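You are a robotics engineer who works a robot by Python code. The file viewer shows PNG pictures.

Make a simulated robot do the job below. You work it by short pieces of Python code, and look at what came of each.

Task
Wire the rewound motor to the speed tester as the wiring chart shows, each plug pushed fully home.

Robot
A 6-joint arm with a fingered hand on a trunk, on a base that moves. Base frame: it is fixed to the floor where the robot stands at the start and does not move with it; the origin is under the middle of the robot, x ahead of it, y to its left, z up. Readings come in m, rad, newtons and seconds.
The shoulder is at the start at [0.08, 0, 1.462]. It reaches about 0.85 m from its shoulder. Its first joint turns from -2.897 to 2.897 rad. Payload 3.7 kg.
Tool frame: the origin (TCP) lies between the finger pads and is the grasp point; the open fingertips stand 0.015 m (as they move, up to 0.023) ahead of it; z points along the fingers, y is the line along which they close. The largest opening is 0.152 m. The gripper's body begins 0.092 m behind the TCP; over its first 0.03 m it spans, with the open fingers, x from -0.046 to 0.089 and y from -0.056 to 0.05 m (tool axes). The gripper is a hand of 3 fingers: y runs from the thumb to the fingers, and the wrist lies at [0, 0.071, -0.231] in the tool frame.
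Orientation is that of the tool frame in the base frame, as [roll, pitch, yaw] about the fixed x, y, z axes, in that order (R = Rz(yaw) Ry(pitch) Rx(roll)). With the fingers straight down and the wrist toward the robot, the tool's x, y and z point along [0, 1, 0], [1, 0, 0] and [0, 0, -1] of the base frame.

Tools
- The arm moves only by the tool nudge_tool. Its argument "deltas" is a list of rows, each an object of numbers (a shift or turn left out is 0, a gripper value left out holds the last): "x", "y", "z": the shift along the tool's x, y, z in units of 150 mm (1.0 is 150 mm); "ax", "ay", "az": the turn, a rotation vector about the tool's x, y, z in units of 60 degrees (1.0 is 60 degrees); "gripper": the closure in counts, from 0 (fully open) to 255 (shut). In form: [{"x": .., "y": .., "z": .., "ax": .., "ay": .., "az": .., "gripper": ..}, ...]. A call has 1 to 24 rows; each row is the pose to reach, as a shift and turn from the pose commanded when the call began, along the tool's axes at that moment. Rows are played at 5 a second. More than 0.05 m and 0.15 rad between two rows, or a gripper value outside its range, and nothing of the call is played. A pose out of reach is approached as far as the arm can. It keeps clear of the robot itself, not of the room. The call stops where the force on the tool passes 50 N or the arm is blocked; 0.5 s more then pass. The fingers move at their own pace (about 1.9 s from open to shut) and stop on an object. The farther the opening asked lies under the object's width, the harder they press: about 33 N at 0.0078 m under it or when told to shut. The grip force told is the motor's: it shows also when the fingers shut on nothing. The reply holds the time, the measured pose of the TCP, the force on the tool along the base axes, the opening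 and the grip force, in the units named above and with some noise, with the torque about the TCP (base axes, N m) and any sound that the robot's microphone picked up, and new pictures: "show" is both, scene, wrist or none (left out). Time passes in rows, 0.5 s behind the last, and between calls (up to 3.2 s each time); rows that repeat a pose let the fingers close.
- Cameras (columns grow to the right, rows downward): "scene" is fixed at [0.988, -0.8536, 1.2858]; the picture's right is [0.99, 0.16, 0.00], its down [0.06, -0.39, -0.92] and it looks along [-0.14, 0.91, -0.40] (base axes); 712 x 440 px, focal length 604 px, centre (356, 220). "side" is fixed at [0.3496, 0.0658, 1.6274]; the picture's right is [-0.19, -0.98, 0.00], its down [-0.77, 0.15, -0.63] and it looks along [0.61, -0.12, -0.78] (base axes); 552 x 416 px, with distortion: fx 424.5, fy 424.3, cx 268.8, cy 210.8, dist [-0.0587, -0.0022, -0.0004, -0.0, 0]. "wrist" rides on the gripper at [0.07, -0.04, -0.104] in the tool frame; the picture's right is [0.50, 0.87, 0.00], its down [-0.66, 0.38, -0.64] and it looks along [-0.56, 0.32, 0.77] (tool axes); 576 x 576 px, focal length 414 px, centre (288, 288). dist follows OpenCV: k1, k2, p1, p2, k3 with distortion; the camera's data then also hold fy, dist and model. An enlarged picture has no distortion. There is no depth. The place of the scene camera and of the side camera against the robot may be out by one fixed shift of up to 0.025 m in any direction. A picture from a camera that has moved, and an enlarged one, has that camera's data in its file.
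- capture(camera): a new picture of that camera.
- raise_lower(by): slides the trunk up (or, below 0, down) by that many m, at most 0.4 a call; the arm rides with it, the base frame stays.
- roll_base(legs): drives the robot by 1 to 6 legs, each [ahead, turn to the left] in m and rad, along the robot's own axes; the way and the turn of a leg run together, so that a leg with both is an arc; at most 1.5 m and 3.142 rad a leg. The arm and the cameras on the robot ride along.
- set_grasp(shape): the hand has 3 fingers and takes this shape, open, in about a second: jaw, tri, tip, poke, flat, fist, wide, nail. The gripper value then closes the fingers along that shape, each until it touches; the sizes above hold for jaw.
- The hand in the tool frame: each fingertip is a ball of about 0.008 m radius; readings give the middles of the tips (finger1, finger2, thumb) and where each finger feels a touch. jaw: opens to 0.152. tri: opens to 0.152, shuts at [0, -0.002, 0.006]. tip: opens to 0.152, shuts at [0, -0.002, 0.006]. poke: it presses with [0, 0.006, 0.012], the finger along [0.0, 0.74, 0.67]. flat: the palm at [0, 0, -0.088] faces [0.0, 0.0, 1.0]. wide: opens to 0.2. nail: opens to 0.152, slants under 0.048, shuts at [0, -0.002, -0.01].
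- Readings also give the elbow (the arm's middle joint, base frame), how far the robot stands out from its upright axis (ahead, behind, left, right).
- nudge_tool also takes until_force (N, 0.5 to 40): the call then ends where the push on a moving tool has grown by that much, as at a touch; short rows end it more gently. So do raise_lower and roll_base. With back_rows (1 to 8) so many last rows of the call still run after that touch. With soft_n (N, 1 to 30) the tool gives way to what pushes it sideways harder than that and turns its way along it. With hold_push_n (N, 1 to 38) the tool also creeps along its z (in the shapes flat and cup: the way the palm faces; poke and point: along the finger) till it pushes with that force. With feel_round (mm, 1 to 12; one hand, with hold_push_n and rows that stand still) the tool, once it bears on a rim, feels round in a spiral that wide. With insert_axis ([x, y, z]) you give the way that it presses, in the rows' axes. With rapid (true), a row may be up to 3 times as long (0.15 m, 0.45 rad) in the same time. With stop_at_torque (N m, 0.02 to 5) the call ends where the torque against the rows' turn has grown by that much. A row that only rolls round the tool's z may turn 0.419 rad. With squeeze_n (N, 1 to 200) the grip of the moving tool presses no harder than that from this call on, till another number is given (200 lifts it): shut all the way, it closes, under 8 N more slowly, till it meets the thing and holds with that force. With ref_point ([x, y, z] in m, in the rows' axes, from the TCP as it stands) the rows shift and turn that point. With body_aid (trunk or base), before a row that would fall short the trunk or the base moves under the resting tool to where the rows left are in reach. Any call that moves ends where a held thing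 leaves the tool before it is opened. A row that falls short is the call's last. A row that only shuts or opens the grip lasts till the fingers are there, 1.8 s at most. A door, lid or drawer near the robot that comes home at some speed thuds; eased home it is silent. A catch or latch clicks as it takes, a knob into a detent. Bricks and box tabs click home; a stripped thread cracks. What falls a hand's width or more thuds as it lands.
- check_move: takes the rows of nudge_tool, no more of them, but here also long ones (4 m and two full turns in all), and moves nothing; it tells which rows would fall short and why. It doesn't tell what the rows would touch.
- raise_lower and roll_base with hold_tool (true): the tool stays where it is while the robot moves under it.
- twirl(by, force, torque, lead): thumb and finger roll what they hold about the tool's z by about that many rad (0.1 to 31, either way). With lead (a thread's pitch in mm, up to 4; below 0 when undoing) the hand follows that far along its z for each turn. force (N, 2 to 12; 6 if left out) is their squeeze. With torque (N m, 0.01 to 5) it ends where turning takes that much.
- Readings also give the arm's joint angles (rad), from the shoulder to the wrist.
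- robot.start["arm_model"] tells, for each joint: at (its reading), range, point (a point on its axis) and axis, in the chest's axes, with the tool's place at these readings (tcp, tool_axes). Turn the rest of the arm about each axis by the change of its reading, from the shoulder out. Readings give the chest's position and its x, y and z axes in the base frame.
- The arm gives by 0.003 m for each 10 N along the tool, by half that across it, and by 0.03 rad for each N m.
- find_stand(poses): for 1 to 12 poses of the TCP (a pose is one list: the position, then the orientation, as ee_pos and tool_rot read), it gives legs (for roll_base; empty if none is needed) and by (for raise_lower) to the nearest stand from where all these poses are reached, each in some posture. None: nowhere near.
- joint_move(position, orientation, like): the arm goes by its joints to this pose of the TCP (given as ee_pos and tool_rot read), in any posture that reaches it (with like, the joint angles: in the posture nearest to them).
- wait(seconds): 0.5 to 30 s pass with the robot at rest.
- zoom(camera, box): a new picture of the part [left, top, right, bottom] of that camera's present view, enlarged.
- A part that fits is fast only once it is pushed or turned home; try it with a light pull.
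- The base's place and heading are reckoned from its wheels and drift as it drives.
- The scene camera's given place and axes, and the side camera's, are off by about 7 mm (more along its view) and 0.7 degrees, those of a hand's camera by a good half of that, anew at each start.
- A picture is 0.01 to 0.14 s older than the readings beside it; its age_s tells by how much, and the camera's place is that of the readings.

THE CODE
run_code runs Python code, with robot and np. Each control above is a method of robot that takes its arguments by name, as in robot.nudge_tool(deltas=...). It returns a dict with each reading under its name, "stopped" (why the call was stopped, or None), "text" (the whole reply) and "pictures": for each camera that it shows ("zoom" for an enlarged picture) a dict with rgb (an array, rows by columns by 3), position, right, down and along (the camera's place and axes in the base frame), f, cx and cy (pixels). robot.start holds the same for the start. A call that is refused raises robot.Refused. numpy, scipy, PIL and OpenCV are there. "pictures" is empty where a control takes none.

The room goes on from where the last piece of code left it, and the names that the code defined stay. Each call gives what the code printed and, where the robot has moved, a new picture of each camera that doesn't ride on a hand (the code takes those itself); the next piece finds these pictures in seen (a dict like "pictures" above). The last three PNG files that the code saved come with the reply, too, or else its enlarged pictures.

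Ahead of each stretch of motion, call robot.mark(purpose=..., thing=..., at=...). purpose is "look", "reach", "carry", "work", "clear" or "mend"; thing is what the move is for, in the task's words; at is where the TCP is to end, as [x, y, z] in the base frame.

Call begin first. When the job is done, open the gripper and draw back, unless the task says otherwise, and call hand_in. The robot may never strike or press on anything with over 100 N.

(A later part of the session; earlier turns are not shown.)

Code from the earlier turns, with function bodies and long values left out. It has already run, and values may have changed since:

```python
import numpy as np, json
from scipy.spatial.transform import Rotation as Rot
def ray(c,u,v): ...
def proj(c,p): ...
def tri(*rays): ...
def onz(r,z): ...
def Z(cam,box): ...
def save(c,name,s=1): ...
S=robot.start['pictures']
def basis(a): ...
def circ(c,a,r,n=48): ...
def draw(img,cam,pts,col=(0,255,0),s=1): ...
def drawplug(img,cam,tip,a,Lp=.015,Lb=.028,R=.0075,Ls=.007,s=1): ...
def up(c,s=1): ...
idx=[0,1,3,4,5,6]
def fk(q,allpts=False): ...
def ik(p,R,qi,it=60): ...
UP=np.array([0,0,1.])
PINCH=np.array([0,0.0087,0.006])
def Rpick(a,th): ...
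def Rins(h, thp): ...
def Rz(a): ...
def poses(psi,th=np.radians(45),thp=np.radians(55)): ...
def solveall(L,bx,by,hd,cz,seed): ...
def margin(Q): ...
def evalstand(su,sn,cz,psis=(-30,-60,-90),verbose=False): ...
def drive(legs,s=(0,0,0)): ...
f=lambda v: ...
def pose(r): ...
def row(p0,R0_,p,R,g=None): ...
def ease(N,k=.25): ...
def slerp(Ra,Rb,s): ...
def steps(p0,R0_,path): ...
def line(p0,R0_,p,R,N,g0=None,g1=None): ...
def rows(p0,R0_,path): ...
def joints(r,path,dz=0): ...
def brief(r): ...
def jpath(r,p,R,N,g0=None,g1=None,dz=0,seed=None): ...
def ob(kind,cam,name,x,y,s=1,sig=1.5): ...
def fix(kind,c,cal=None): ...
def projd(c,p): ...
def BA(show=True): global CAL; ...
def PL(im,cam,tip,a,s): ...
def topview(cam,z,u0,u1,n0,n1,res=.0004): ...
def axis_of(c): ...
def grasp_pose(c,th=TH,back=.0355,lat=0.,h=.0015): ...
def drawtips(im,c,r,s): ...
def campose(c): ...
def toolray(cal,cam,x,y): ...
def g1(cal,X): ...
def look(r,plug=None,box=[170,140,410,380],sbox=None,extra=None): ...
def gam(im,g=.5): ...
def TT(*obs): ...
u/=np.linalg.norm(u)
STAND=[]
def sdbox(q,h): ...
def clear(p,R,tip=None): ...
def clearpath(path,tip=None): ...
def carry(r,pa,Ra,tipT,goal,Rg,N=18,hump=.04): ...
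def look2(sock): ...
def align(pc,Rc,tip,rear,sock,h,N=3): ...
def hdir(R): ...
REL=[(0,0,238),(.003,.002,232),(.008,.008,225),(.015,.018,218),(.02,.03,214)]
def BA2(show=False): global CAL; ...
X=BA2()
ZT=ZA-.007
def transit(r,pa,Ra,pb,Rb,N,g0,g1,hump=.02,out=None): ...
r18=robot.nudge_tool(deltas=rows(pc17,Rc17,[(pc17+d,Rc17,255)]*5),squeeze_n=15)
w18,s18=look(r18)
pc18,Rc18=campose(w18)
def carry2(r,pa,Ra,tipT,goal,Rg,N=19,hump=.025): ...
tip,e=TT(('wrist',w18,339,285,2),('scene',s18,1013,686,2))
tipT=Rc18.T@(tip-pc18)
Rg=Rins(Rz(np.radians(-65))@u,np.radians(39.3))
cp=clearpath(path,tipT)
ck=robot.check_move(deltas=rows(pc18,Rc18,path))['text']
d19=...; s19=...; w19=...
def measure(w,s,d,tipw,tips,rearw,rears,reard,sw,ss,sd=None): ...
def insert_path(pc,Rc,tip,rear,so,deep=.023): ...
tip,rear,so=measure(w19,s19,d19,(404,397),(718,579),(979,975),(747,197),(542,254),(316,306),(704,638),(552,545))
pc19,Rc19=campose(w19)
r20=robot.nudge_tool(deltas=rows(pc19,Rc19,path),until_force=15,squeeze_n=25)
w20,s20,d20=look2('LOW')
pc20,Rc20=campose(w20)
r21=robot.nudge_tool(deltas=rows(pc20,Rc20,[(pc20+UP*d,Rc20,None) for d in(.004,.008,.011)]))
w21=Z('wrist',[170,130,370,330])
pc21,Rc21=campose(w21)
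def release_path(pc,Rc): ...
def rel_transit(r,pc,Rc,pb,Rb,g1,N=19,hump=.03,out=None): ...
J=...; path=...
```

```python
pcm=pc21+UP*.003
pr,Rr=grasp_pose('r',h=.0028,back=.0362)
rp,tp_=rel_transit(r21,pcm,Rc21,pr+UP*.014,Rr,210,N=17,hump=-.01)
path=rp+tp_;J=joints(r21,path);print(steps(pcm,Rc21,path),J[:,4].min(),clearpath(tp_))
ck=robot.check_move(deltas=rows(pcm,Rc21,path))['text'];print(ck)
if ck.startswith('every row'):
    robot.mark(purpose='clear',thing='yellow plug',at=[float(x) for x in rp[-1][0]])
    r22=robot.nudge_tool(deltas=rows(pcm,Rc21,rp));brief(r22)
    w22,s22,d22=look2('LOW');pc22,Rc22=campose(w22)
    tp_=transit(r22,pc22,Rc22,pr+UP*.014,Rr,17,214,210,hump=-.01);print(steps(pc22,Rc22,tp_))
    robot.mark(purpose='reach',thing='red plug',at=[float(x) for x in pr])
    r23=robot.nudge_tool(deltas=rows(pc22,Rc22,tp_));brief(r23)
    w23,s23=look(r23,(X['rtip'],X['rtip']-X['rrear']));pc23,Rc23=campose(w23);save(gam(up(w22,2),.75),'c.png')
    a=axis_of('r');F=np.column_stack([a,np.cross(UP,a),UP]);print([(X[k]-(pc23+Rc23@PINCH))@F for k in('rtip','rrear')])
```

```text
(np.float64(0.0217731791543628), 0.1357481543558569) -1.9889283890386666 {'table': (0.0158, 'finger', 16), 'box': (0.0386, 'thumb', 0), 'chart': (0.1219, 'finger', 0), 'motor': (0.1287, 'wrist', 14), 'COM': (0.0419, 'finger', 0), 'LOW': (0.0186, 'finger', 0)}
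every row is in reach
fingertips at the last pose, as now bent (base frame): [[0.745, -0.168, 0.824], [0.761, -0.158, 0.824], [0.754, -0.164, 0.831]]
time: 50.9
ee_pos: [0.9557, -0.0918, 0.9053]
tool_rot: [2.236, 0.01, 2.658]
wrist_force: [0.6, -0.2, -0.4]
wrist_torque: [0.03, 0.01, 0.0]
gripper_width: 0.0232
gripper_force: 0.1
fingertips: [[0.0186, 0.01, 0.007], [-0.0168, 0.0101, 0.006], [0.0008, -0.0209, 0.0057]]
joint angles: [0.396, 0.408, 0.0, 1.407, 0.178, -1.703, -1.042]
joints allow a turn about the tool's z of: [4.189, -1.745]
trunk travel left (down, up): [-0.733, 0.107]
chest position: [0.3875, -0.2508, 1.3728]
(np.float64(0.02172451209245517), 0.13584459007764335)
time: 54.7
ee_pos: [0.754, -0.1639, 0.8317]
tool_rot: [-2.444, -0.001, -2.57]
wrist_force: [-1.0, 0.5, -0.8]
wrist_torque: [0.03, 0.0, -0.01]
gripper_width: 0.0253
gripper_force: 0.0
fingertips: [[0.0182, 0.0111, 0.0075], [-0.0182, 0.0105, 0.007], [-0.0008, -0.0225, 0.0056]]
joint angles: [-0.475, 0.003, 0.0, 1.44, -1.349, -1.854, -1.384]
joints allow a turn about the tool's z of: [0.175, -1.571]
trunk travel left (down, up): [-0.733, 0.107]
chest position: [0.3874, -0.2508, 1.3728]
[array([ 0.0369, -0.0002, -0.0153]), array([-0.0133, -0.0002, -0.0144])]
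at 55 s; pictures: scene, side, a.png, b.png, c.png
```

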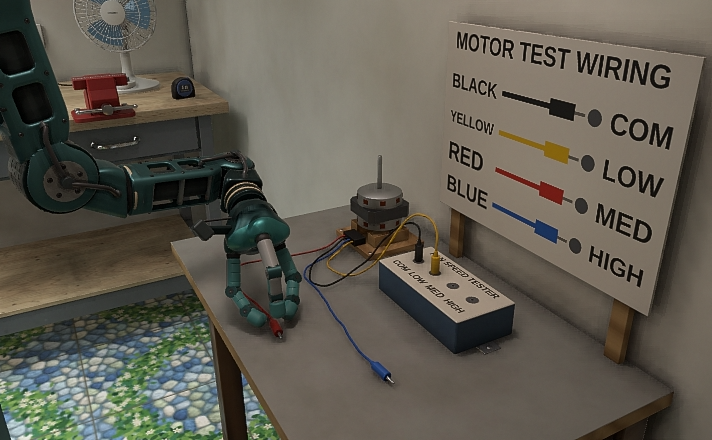

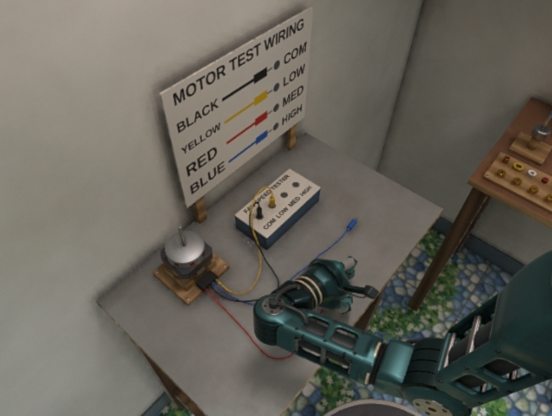

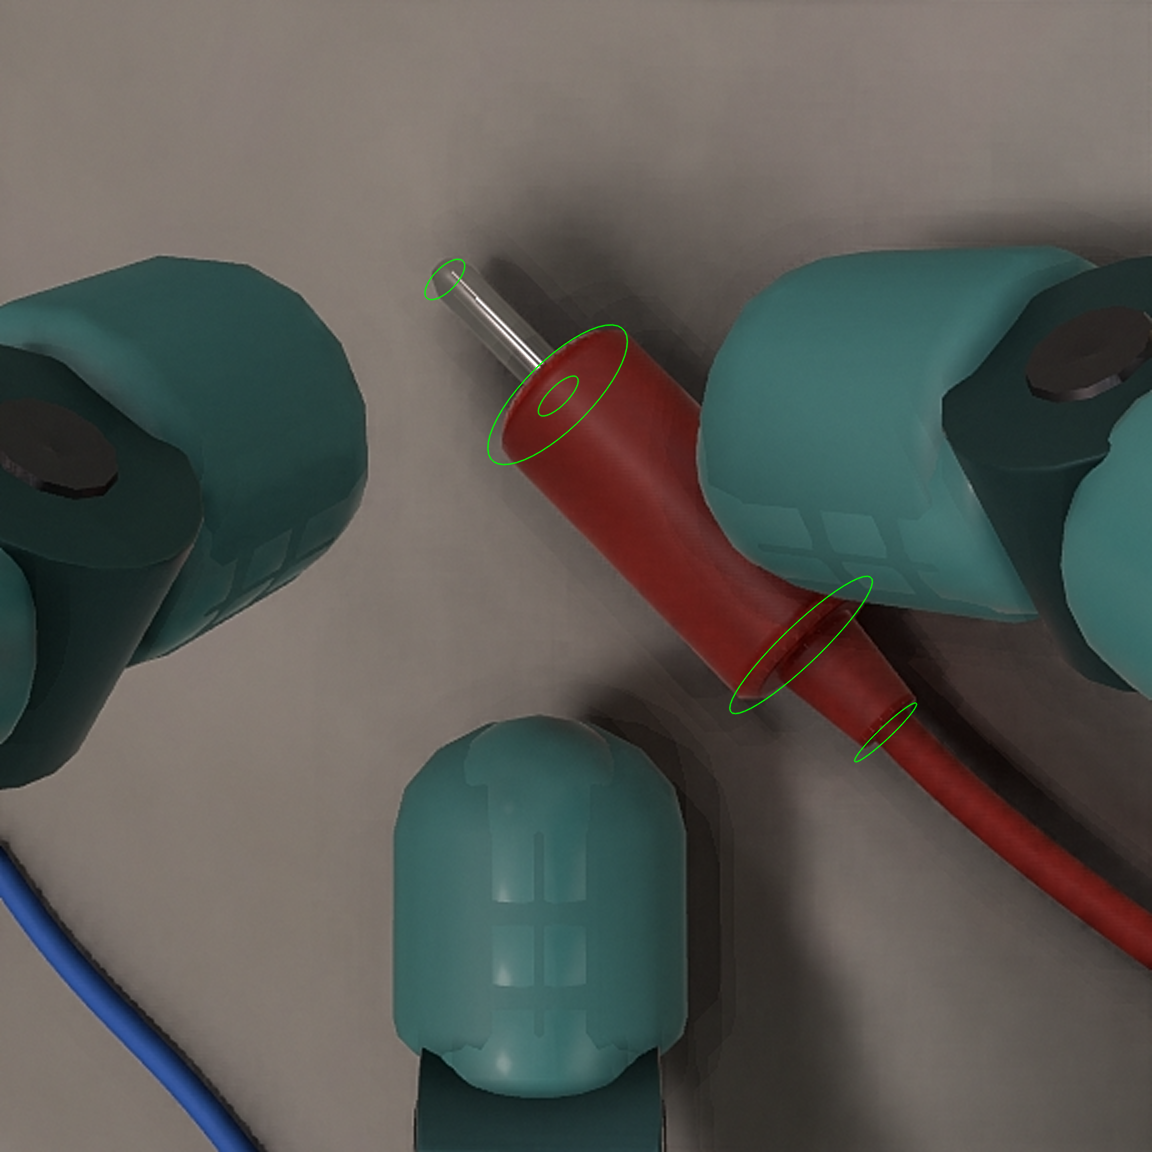

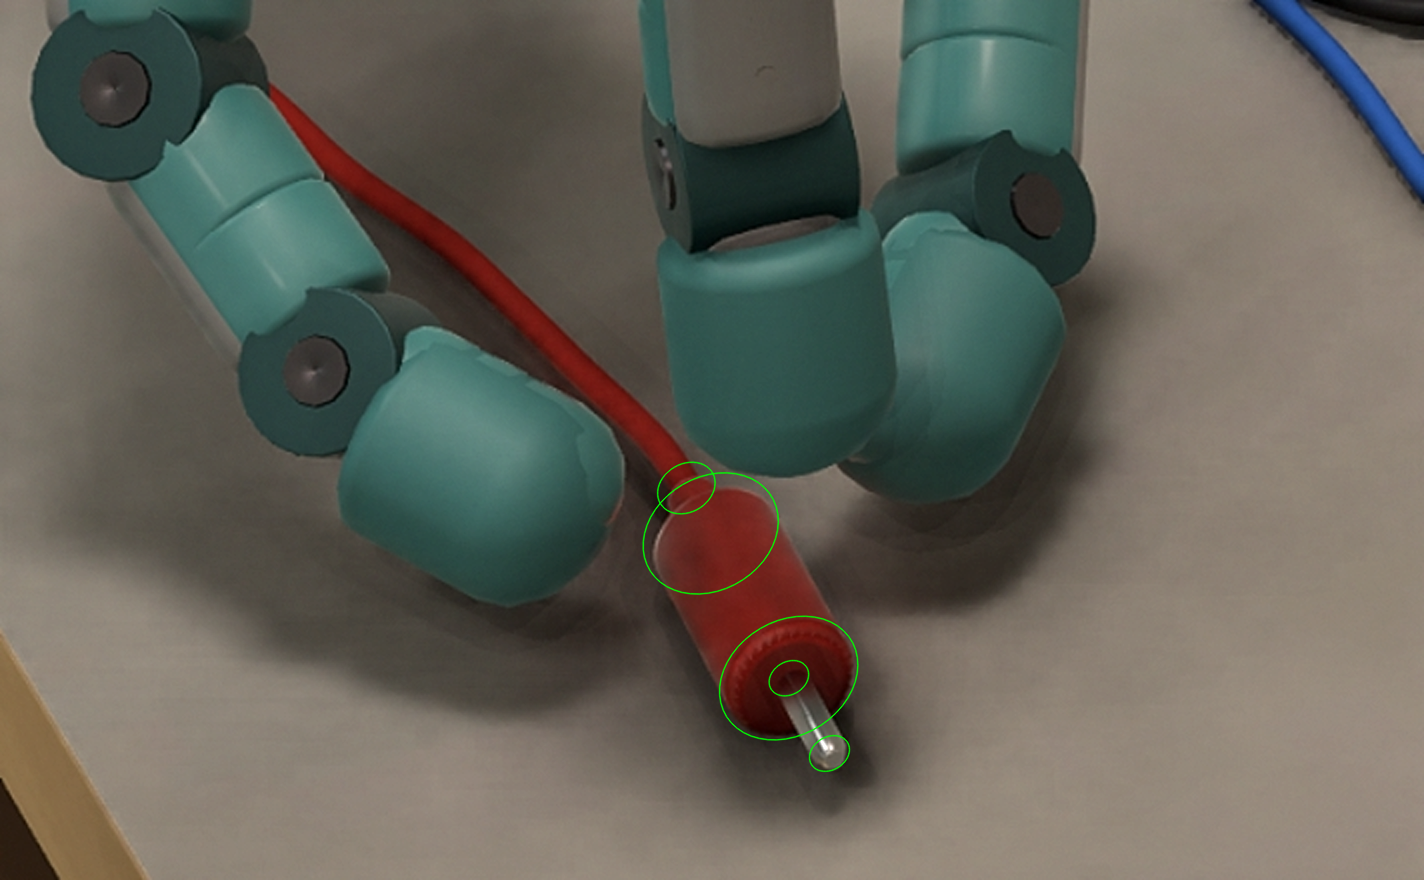

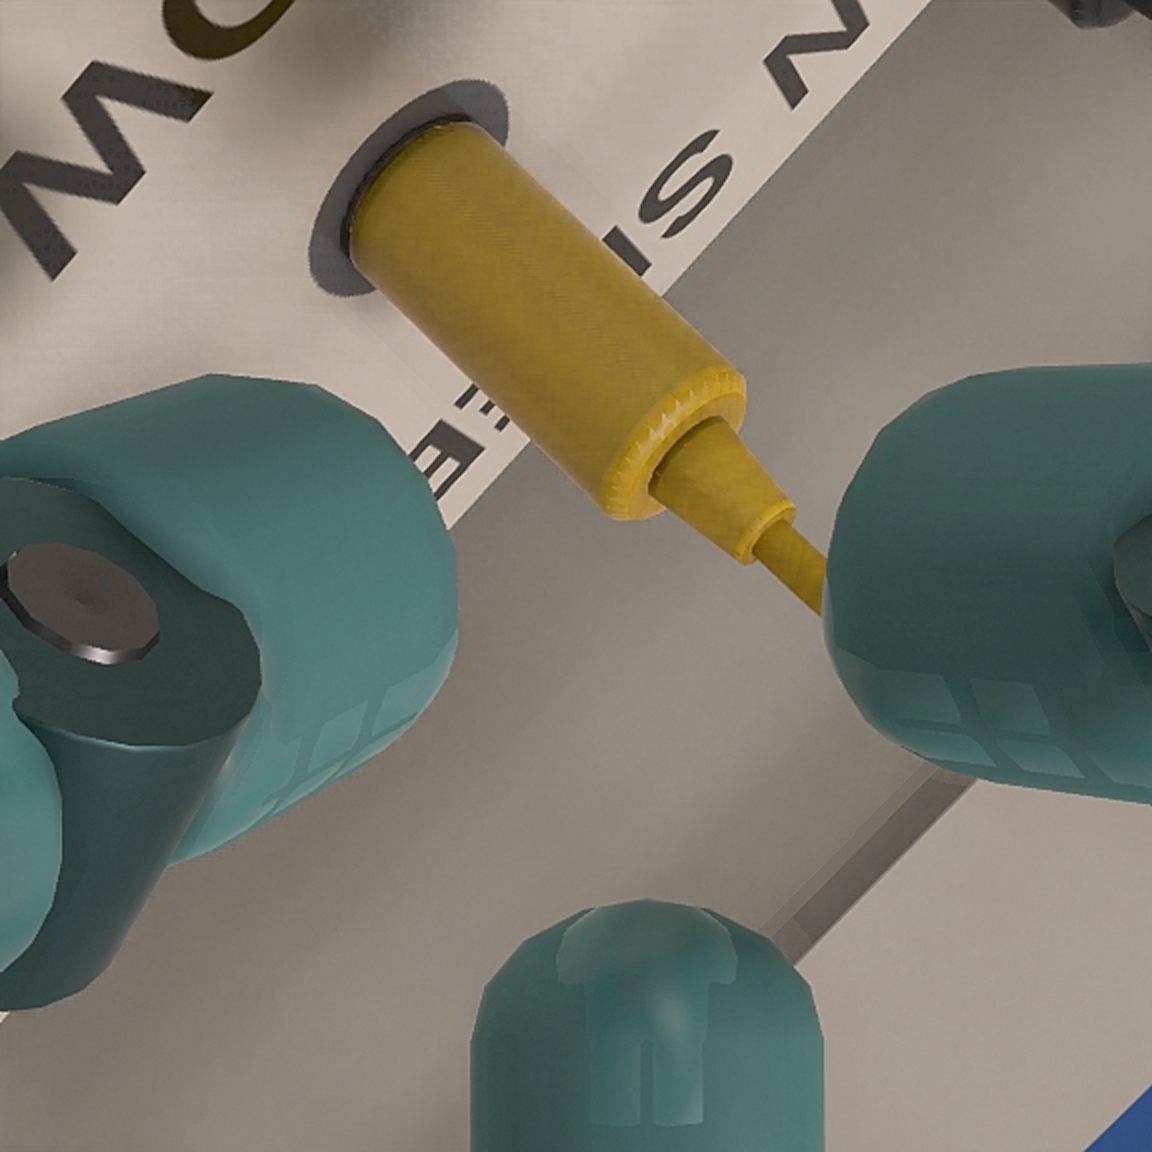

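```python
off=a*.0006-F[:,1]*.0003
path=[(pc23+off-UP*d,Rc23,None) for d in(.004,.007,.0095,.011,.0125,.014,.0155,.017)]
r24=robot.nudge_tool(deltas=rows(pc23,Rc23,path),until_force=3);brief(r24)
w24=Z('wrist',[170,140,410,380]);pc24,Rc24=campose(w24);rel=(X['rtip']-(pc24+Rc24@PINCH))@F;print(rel);save(up(w24,2),'c.png')
if r24['stopped'] and abs(rel[1])<.003 and abs(rel[0]-.0365)<.003 and rel[2]>-.007:
    r25=robot.nudge_tool(deltas=rows(pc24,Rc24,[(pc24-UP*.0009+a*np.clip(rel[0]-.037,-.001,.001),Rc24,255)]*4),squeeze_n=15);brief(r25)
    w25,s25=look(r25);pc25,Rc25=campose(w25)
cs=fix('side',S['side'])
for nm,pl in(('red',[(207,289),(222,305),(245,330),(262,350),(277,358),(295,353),(305,340),(315,320),(328,302),(337,292)]),('blue',[(213,286),(228,297),(245,303),(258,304),(272,299),(285,284),(302,271),(320,257),(335,246),(348,230)]),('yellow',[(216,281),(228,289),(240,293),(255,287),(272,269),(295,250),(318,231),(332,220),(341,210)])):
    Q=np.array([onz(ray(cs,*q),ZT+(.02 if i==0 else .003)) for i,q in enumerate(pl)]);print(nm,np.linalg.norm(np.diff(Q,axis=0),axis=1).sum(),Q[0],[round(np.linalg.norm(X[s]+UP*.036-Q[0]),3) for s in('LOW','MED','HIGH')])
```

```text
time: 56.5
ee_pos: [0.7523, -0.1648, 0.8219]
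tool_rot: [-2.448, 0.002, -2.574]
wrist_force: [0.6, 0.4, 0.8]
wrist_torque: [0.04, -0.02, 0.01]
gripper_width: 0.0267
gripper_force: 0.1
fingertips: [[0.018, 0.0108, 0.0061], [-0.0187, 0.011, 0.0053], [-0.0008, -0.0225, 0.0056]]
touch: [[0.0144, 0.0141, 0.0155], [-0.0156, 0.0144, 0.0168], -]
joint angles: [-0.473, 0.009, 0.0, 1.393, -1.335, -1.843, -1.339]
joints allow a turn about the tool's z of: [0.175, -1.571]
trunk travel left (down, up): [-0.733, 0.107]
chest position: [0.3874, -0.2507, 1.3728]
stopped in row 7: the force on the tool changed by as much as was asked; the commanded pose now lies on the row's line, as far along as the tool got
[ 0.0365 -0.0015 -0.0052]
time: 57.8
ee_pos: [0.7536, -0.1651, 0.8196]
tool_rot: [-2.448, 0.002, -2.574]
wrist_force: [0.8, 0.4, 0.4]
mean force: [-0.06, -0.11, 0.18]
wrist_torque: [0.0, 0.04, 0.04]
gripper_width: 0.0049
gripper_force: 4.9
fingertips: [[0.0134, 0.0065, 0.006], [-0.0123, 0.007, 0.0052], [0.0003, -0.0057, 0.0061]]
touch: [[0.0062, 0.0093, 0.0084], [-0.0064, 0.0083, 0.0075], [0.0006, -0.0005, 0.0125]]
joint angles: [-0.473, 0.01, 0.0, 1.388, -1.333, -1.841, -1.333]
joints allow a turn about the tool's z of: [0.175, -1.571]
trunk travel left (down, up): [-0.733, 0.107]
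chest position: [0.3875, -0.2508, 1.3729]
red 0.40768250820705443 [0.8025 0.114  0.8195] [np.float64(0.253), np.float64(0.295), np.float64(0.338)]
blue 0.395175412175223 [0.8071 0.1008 0.8195] [np.float64(0.241), np.float64(0.283), np.float64(0.326)]
yellow 0.3930993621551836 [0.8179 0.0931 0.8195] [np.float64(0.228), np.float64(0.27), np.float64(0.313)]
at 58 s; pictures: scene, side, c.png, a.png, b.png
```

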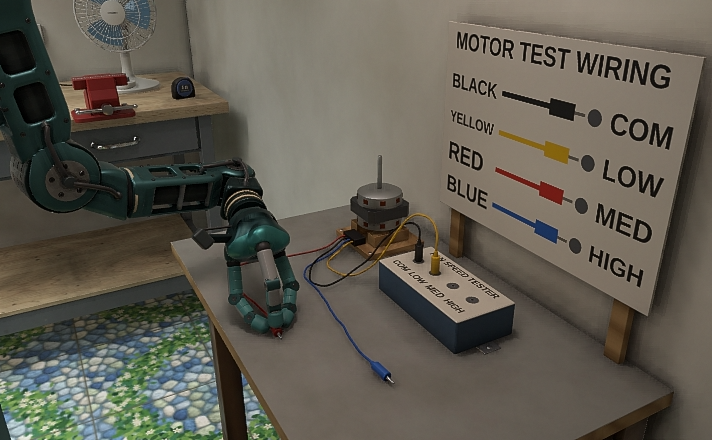

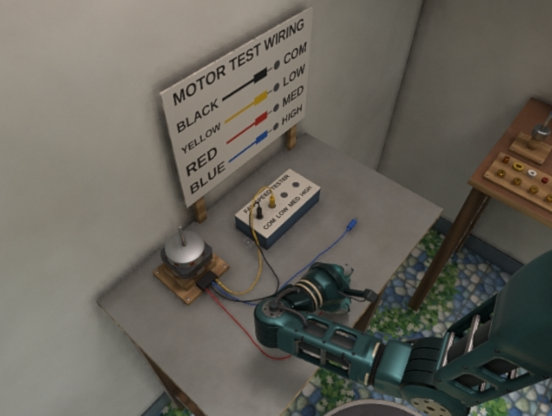

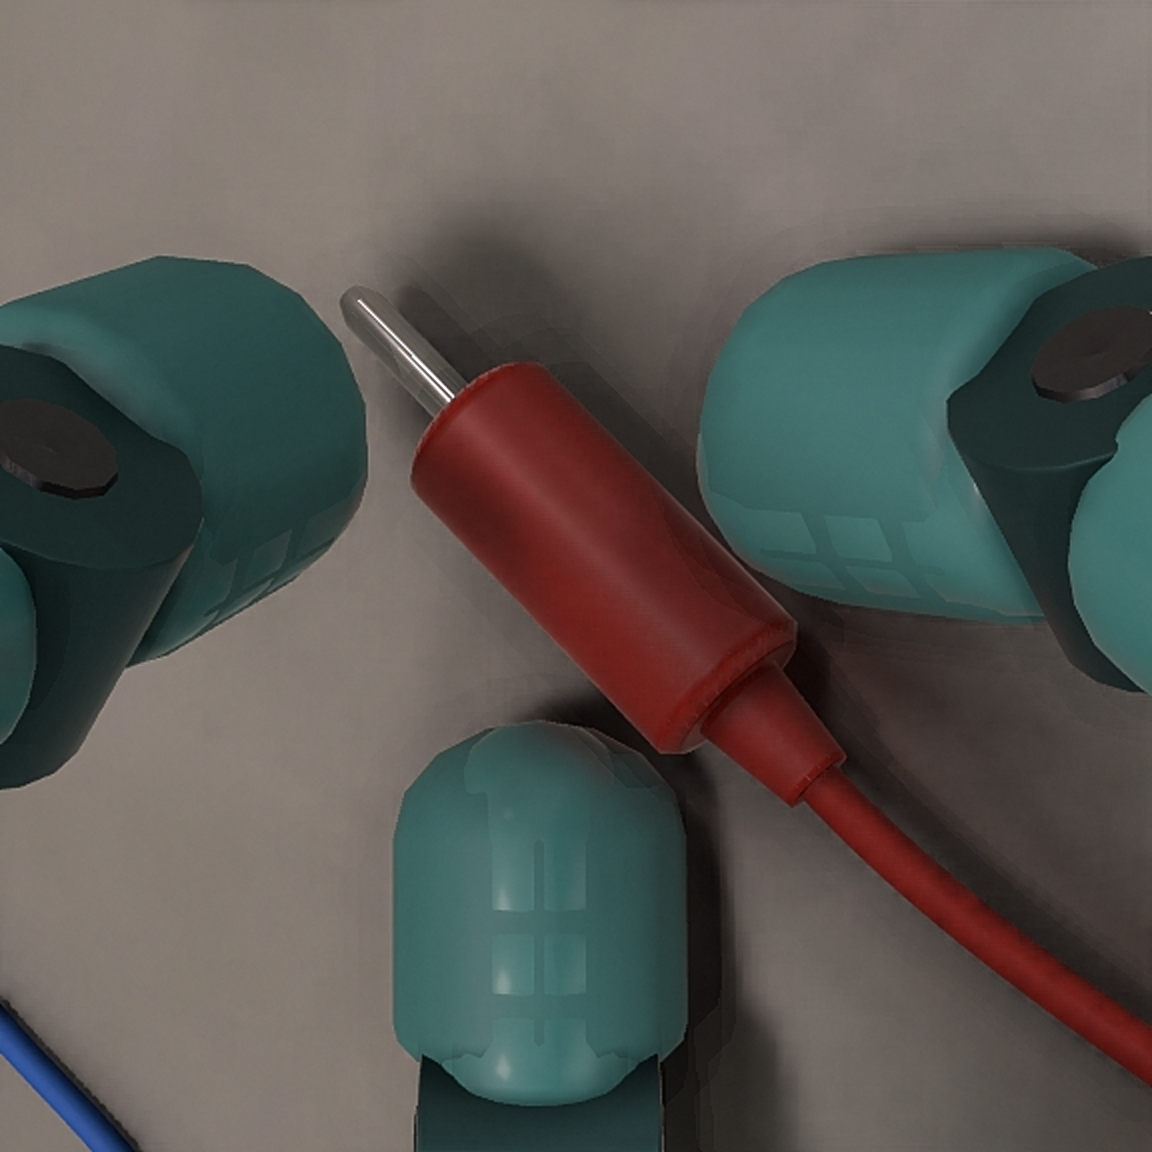

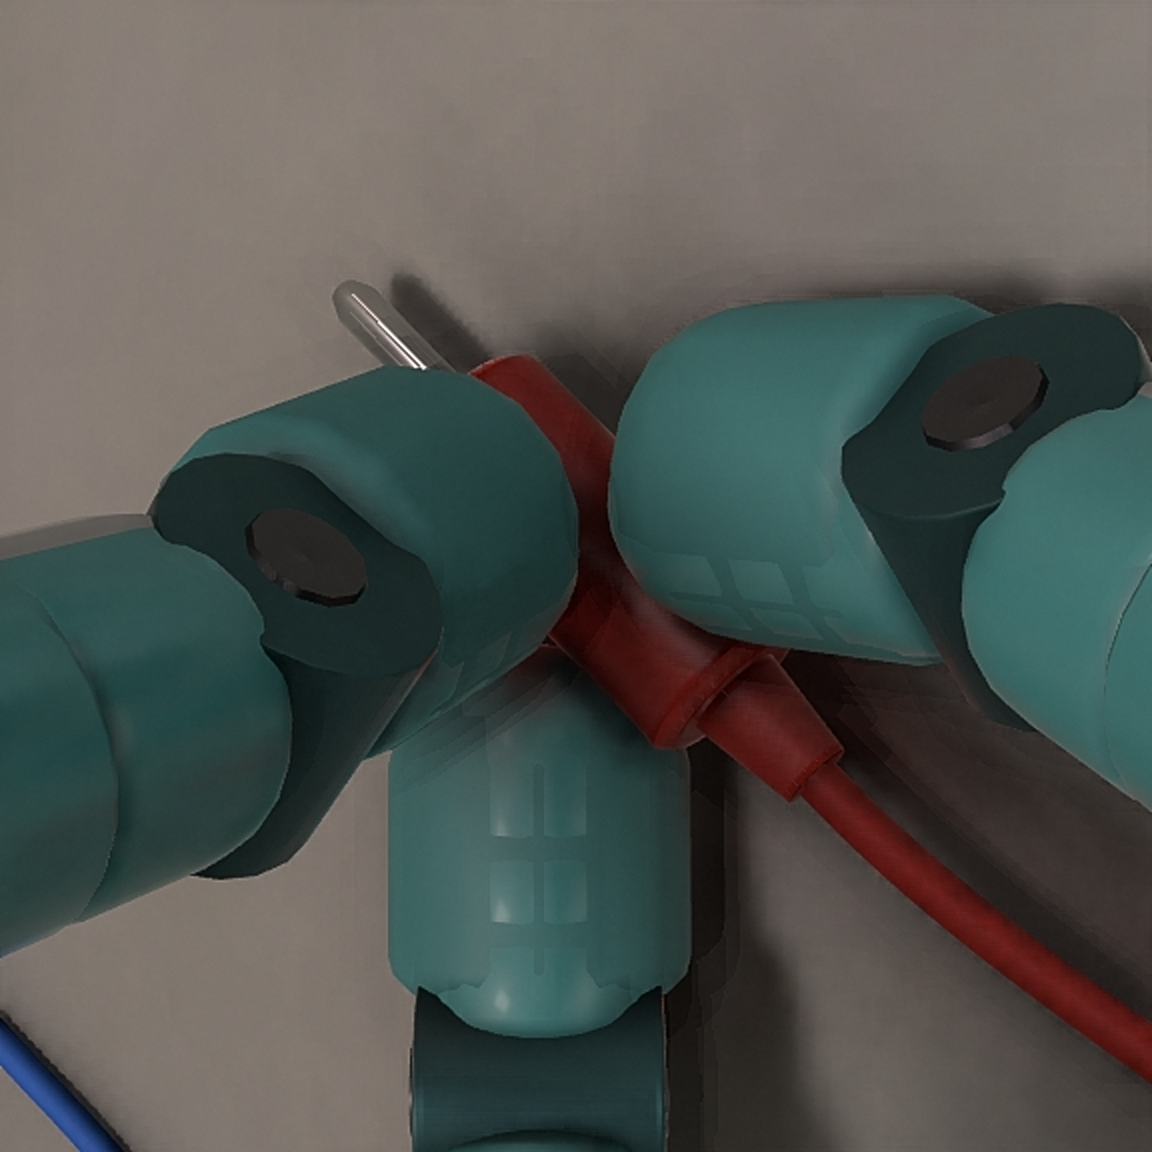

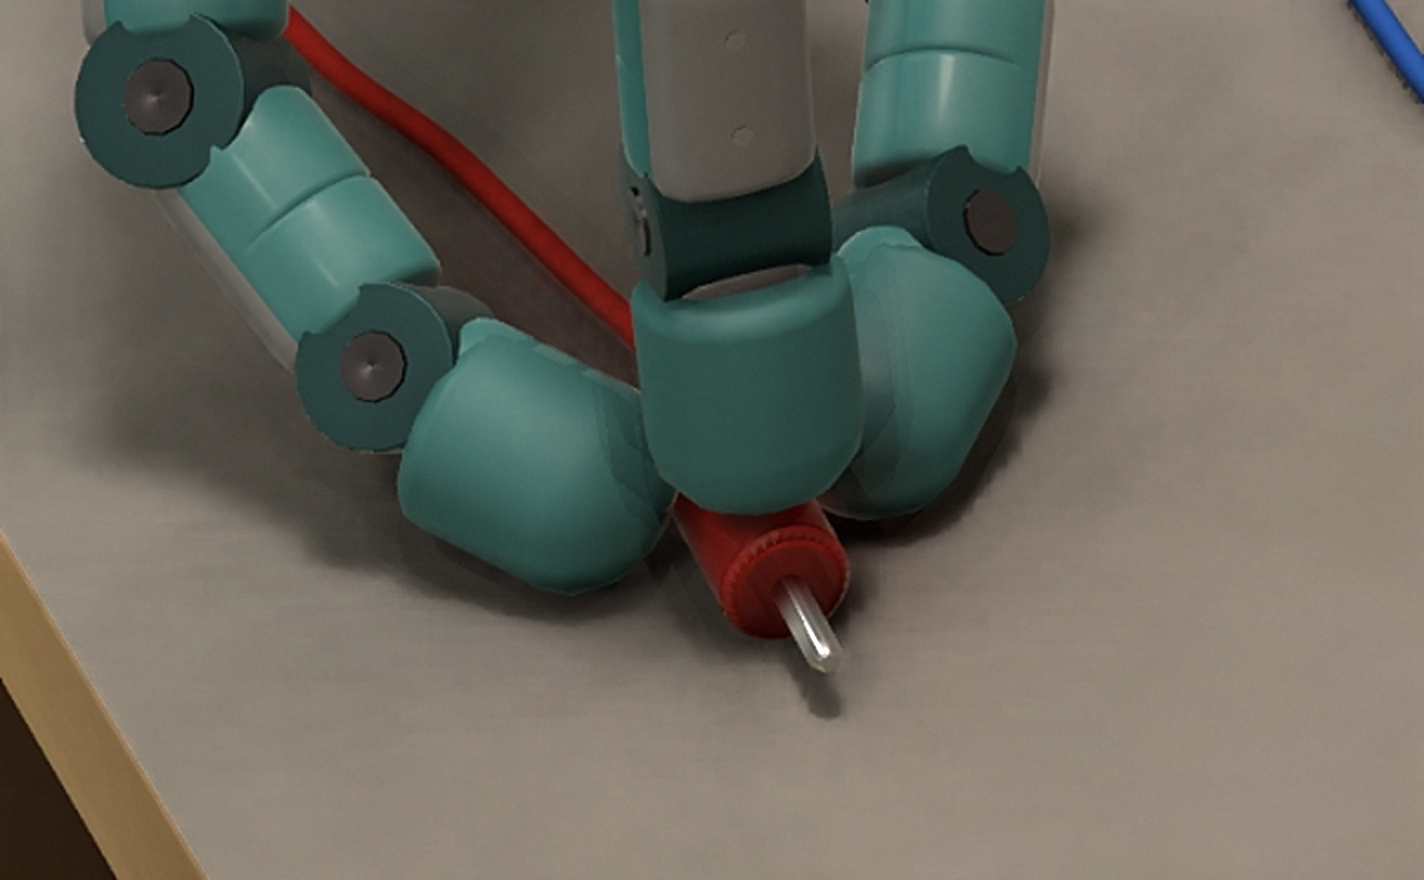

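```python
r26=robot.wait(seconds=.5);brief(r26)
w26,s26=look(r26);pc26,Rc26=campose(w26)
tipT=np.array([0,-.0172,.0326])
Rg=Rins(Rz(np.radians(-65))@u,np.radians(39))
for hump in(.025,.01):
    path=carry2(r26,pc26,Rc26,tipT,X['MED']+UP*.010,Rg,hump=hump);J=joints(r26,path)
    print(steps(pc26,Rc26,path),J[:,4].min(),J[:,6].max(),clearpath(path,tipT))
    print(robot.check_move(deltas=rows(pc26,Rc26,path))['text'])
```

```text
time: 58.3
ee_pos: [0.7535, -0.165, 0.8196]
tool_rot: [-2.448, 0.002, -2.574]
wrist_force: [-0.4, -0.5, 0.9]
mean force: [-0.08, 0.66, 0.12]
wrist_torque: [0.0, -0.01, 0.01]
gripper_width: 0.0049
gripper_force: 7.7
fingertips: [[0.0114, 0.0076, 0.0055], [-0.0115, 0.0074, 0.0063], [0.0008, -0.0043, 0.0037]]
touch: [[0.0057, 0.0082, 0.0077], [-0.0059, 0.0081, 0.0086], [0.0, 0.0008, 0.0081]]
joint angles: [-0.473, 0.01, 0.0, 1.388, -1.333, -1.841, -1.333]
trunk travel left (down, up): [-0.733, 0.107]
chest position: [0.3874, -0.2507, 1.3728]
(np.float64(0.020981082688091148), 0.12131348237411511) -2.00713 0.007221300345009975 {'table': (0.0053, 'finger', 0), 'box': (0.008, 'pin', 21), 'chart': (0.1005, 'finger', 21), 'motor': (0.1287, 'wrist', 0), 'COM': (0.0578, 'finger', 20), 'LOW': (0.0208, 'finger', 21)}
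would fall short: row 12, 13 (row 12: joint 5 at its end (1 is at the shoulder); short by 0.01 m and 0.07 rad; another posture of the arm reaches the last pose; with body_aid the robot looks for a place from which the rows are in reach)
fingertips at the last pose, as now bent (base frame): [[0.988, -0.096, 0.898], [1.007, -0.106, 0.898], [0.994, -0.108, 0.89]]
(np.float64(0.021023423293555662), 0.12131348237411511) -2.001605945413344 9.97915452826563e-06 {'table': (0.0053, 'finger', 0), 'box': (0.008, 'pin', 21), 'chart': (0.1005, 'finger', 21), 'motor': (0.1277, 'wrist', 5), 'COM': (0.0576, 'finger', 19), 'LOW': (0.0208, 'finger', 21)}
every row is in reach
fingertips at the last pose, as now bent (base frame): [[0.988, -0.096, 0.898], [1.007, -0.106, 0.898], [0.994, -0.108, 0.89]]
at 58 s; pictures: scene, side, a.png, b.png
```

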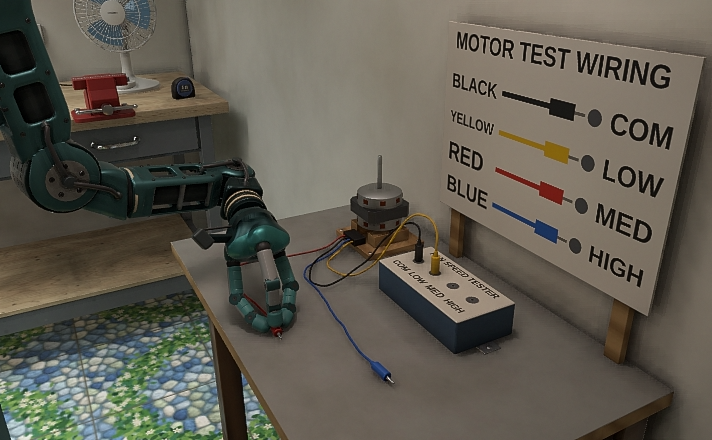

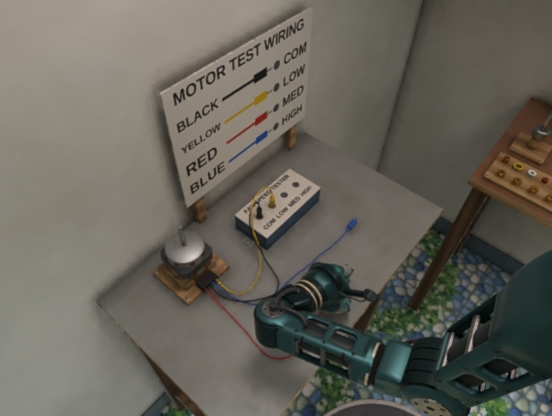

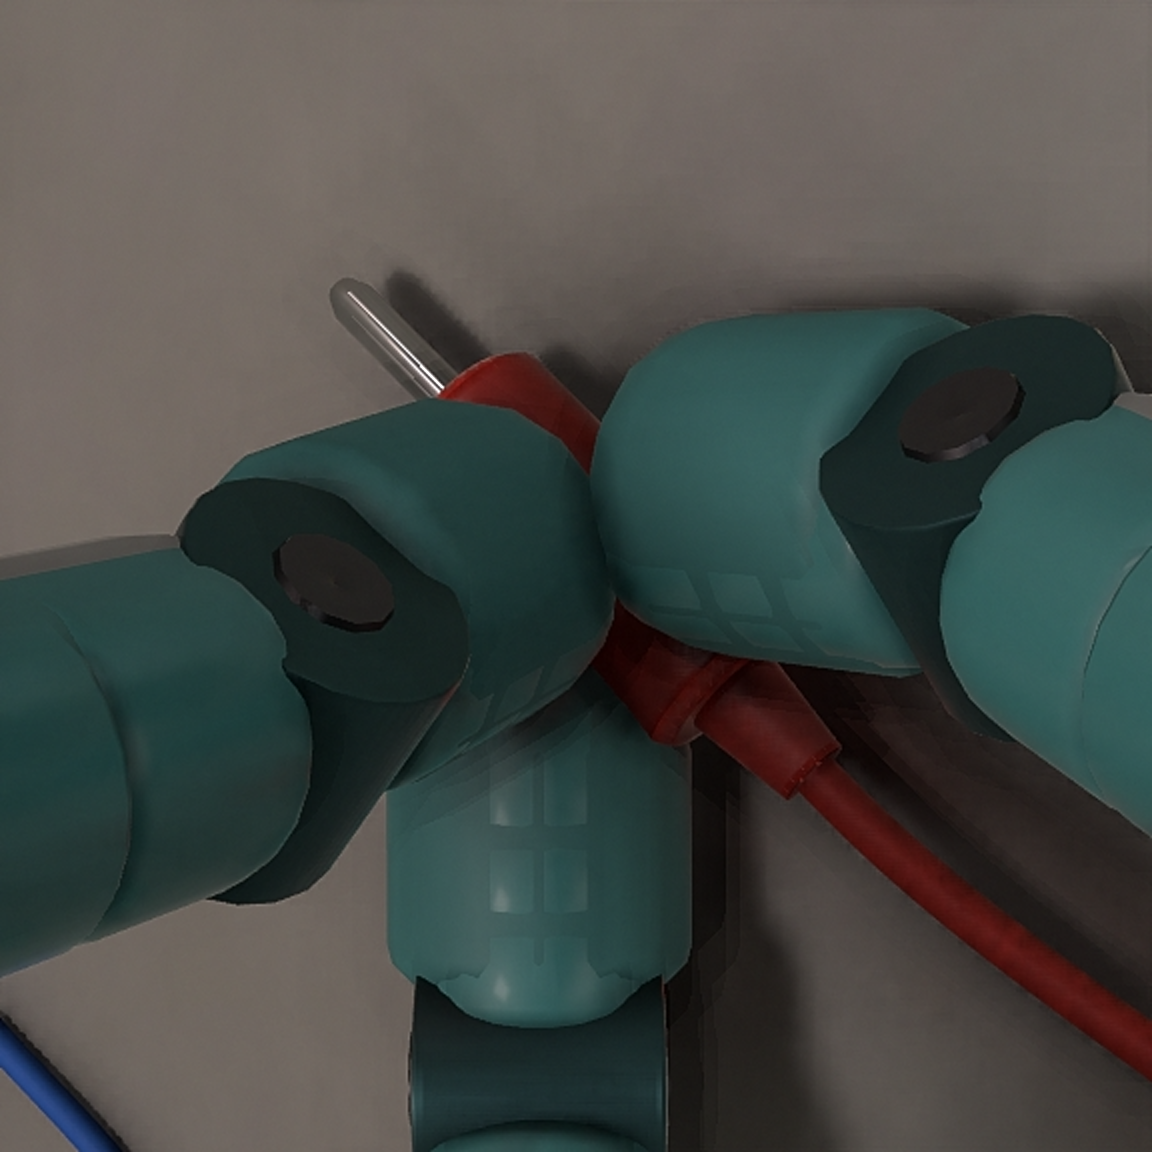

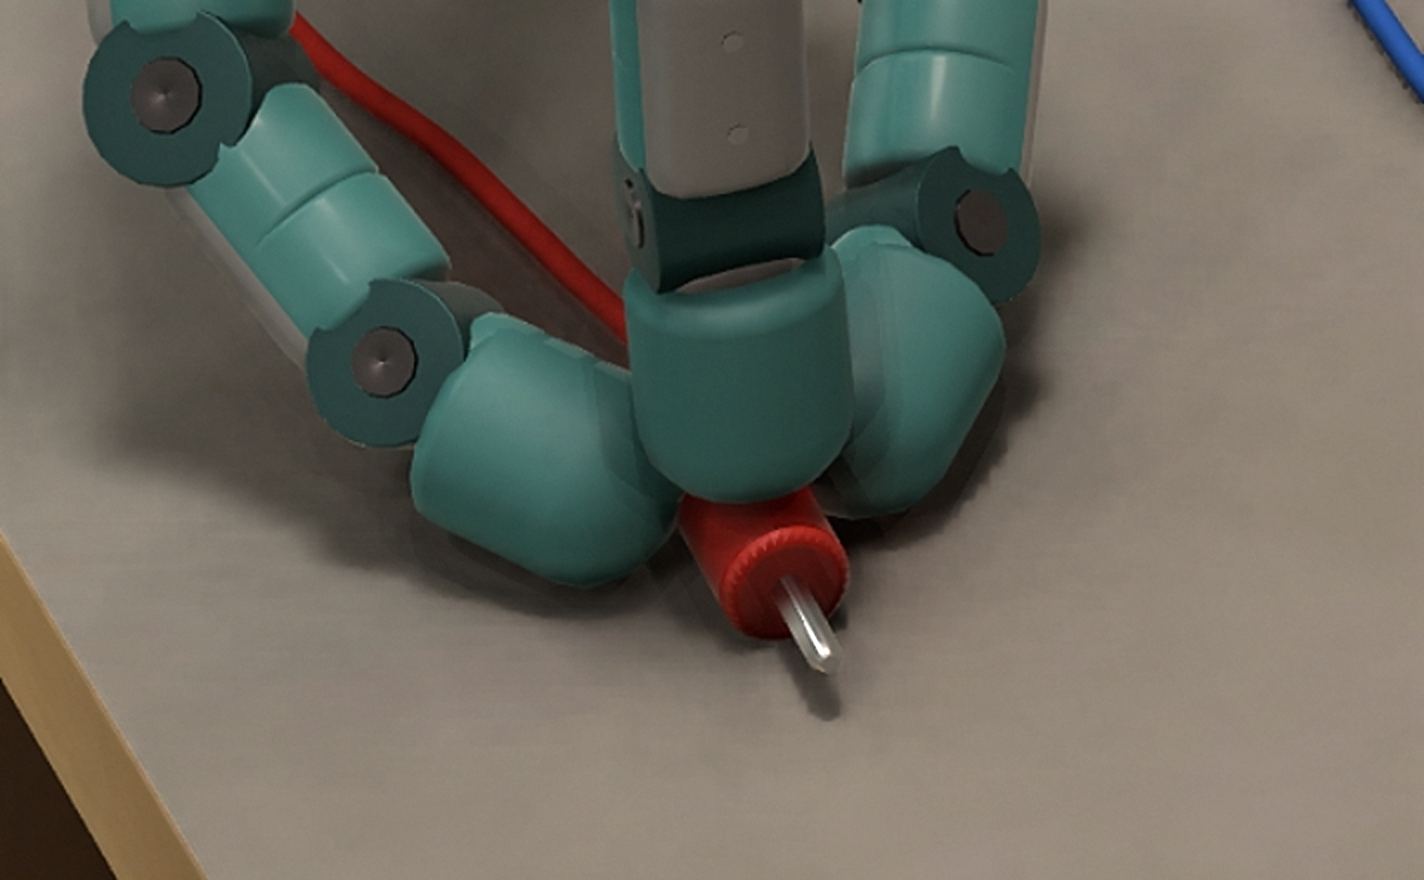

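```python
robot.mark(purpose='carry',thing='red plug',at=[float(x) for x in path[-1][0]])
r27=robot.nudge_tool(deltas=rows(pc26,Rc26,[(pc26+UP*d,Rc26,None) for d in(.003,.008,.015)]));brief(r27)
w27,s27=look(r27);pc27,Rc27=campose(w27)
def carry3(r,pa,Ra,tipT,goal,Rg,N=18,hump=.025,lead=.3):
    jp=jpath(r,goal-Rg@tipT,Rg,N);t0=pa+Ra@tipT;out=[]
    c1=t0+(goal-t0)*[lead,lead,0]+UP*(goal[2]-t0[2]+hump)*.8;c2=goal+UP*hump+(t0-goal)*[.15,.15,0]
    for s,x in zip(ease(N),jp):
        t=(1-s)**3*t0+3*s*(1-s)**2*c1+3*s*s*(1-s)*c2+s**3*goal;out.append((t-x[1]@tipT,x[1],None))
    return out
path=carry3(r27,pc27,Rc27,tipT,X['MED']+UP*.010,Rg);J=joints(r27,path)
print(steps(pc27,Rc27,path),J[:,4].min(),J[:,6].max(),clearpath(path,tipT));print([clear(x[0],x[1],tipT)['box'] for x in path])
```

```text
time: 59.3
ee_pos: [0.7551, -0.1639, 0.822]
tool_rot: [-2.448, 0.003, -2.573]
wrist_force: [0.4, -0.5, 0.1]
wrist_torque: [0.02, -0.02, -0.02]
gripper_width: 0.004
gripper_force: 10.6
fingertips: [[0.0095, 0.0056, 0.0049], [-0.0099, 0.0061, 0.0059], [-0.0003, -0.0033, 0.0038]]
touch: [[0.0059, 0.0053, 0.0097], [-0.0046, 0.0061, 0.01], -]
joint angles: [-0.475, 0.009, 0.0, 1.4, -1.337, -1.845, -1.344]
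joints allow a turn about the tool's z of: [0.175, -1.571]
trunk travel left (down, up): [-0.733, 0.107]
chest position: [0.3874, -0.2507, 1.3728]
stopped in row 3: the held thing left the tool; the commanded pose is now the measured one
(np.float64(0.023844255913903538), 0.12831120297060084) -1.9609140661384998 8.270565712316708e-06 {'table': (0.0093, 'finger', 0), 'box': (0.008, 'pin', 17), 'chart': (0.1005, 'finger', 17), 'motor': (0.1087, 'wrist', 2), 'COM': (0.0578, 'finger', 17), 'LOW': (0.0208, 'finger', 17)}
[(0.1245, 'finger'), (0.1147, 'finger'), (0.1016, 'finger'), (0.0879, 'finger'), (0.078, 'finger'), (0.0706, 'finger'), (0.0612, 'finger'), (0.0562, 'finger'), (0.0495, 'finger'), (0.0414, 'pin'), (0.0276, 'pin'), (0.0198, 'pin'), (0.0187, 'pin'), (0.0169, 'pin'), (0.0142, 'pin'), (0.0115, 'pin'), (0.0093, 'pin'), (0.008, 'pin')]
at 60 s; pictures: scene, side, a.png, b.png
```

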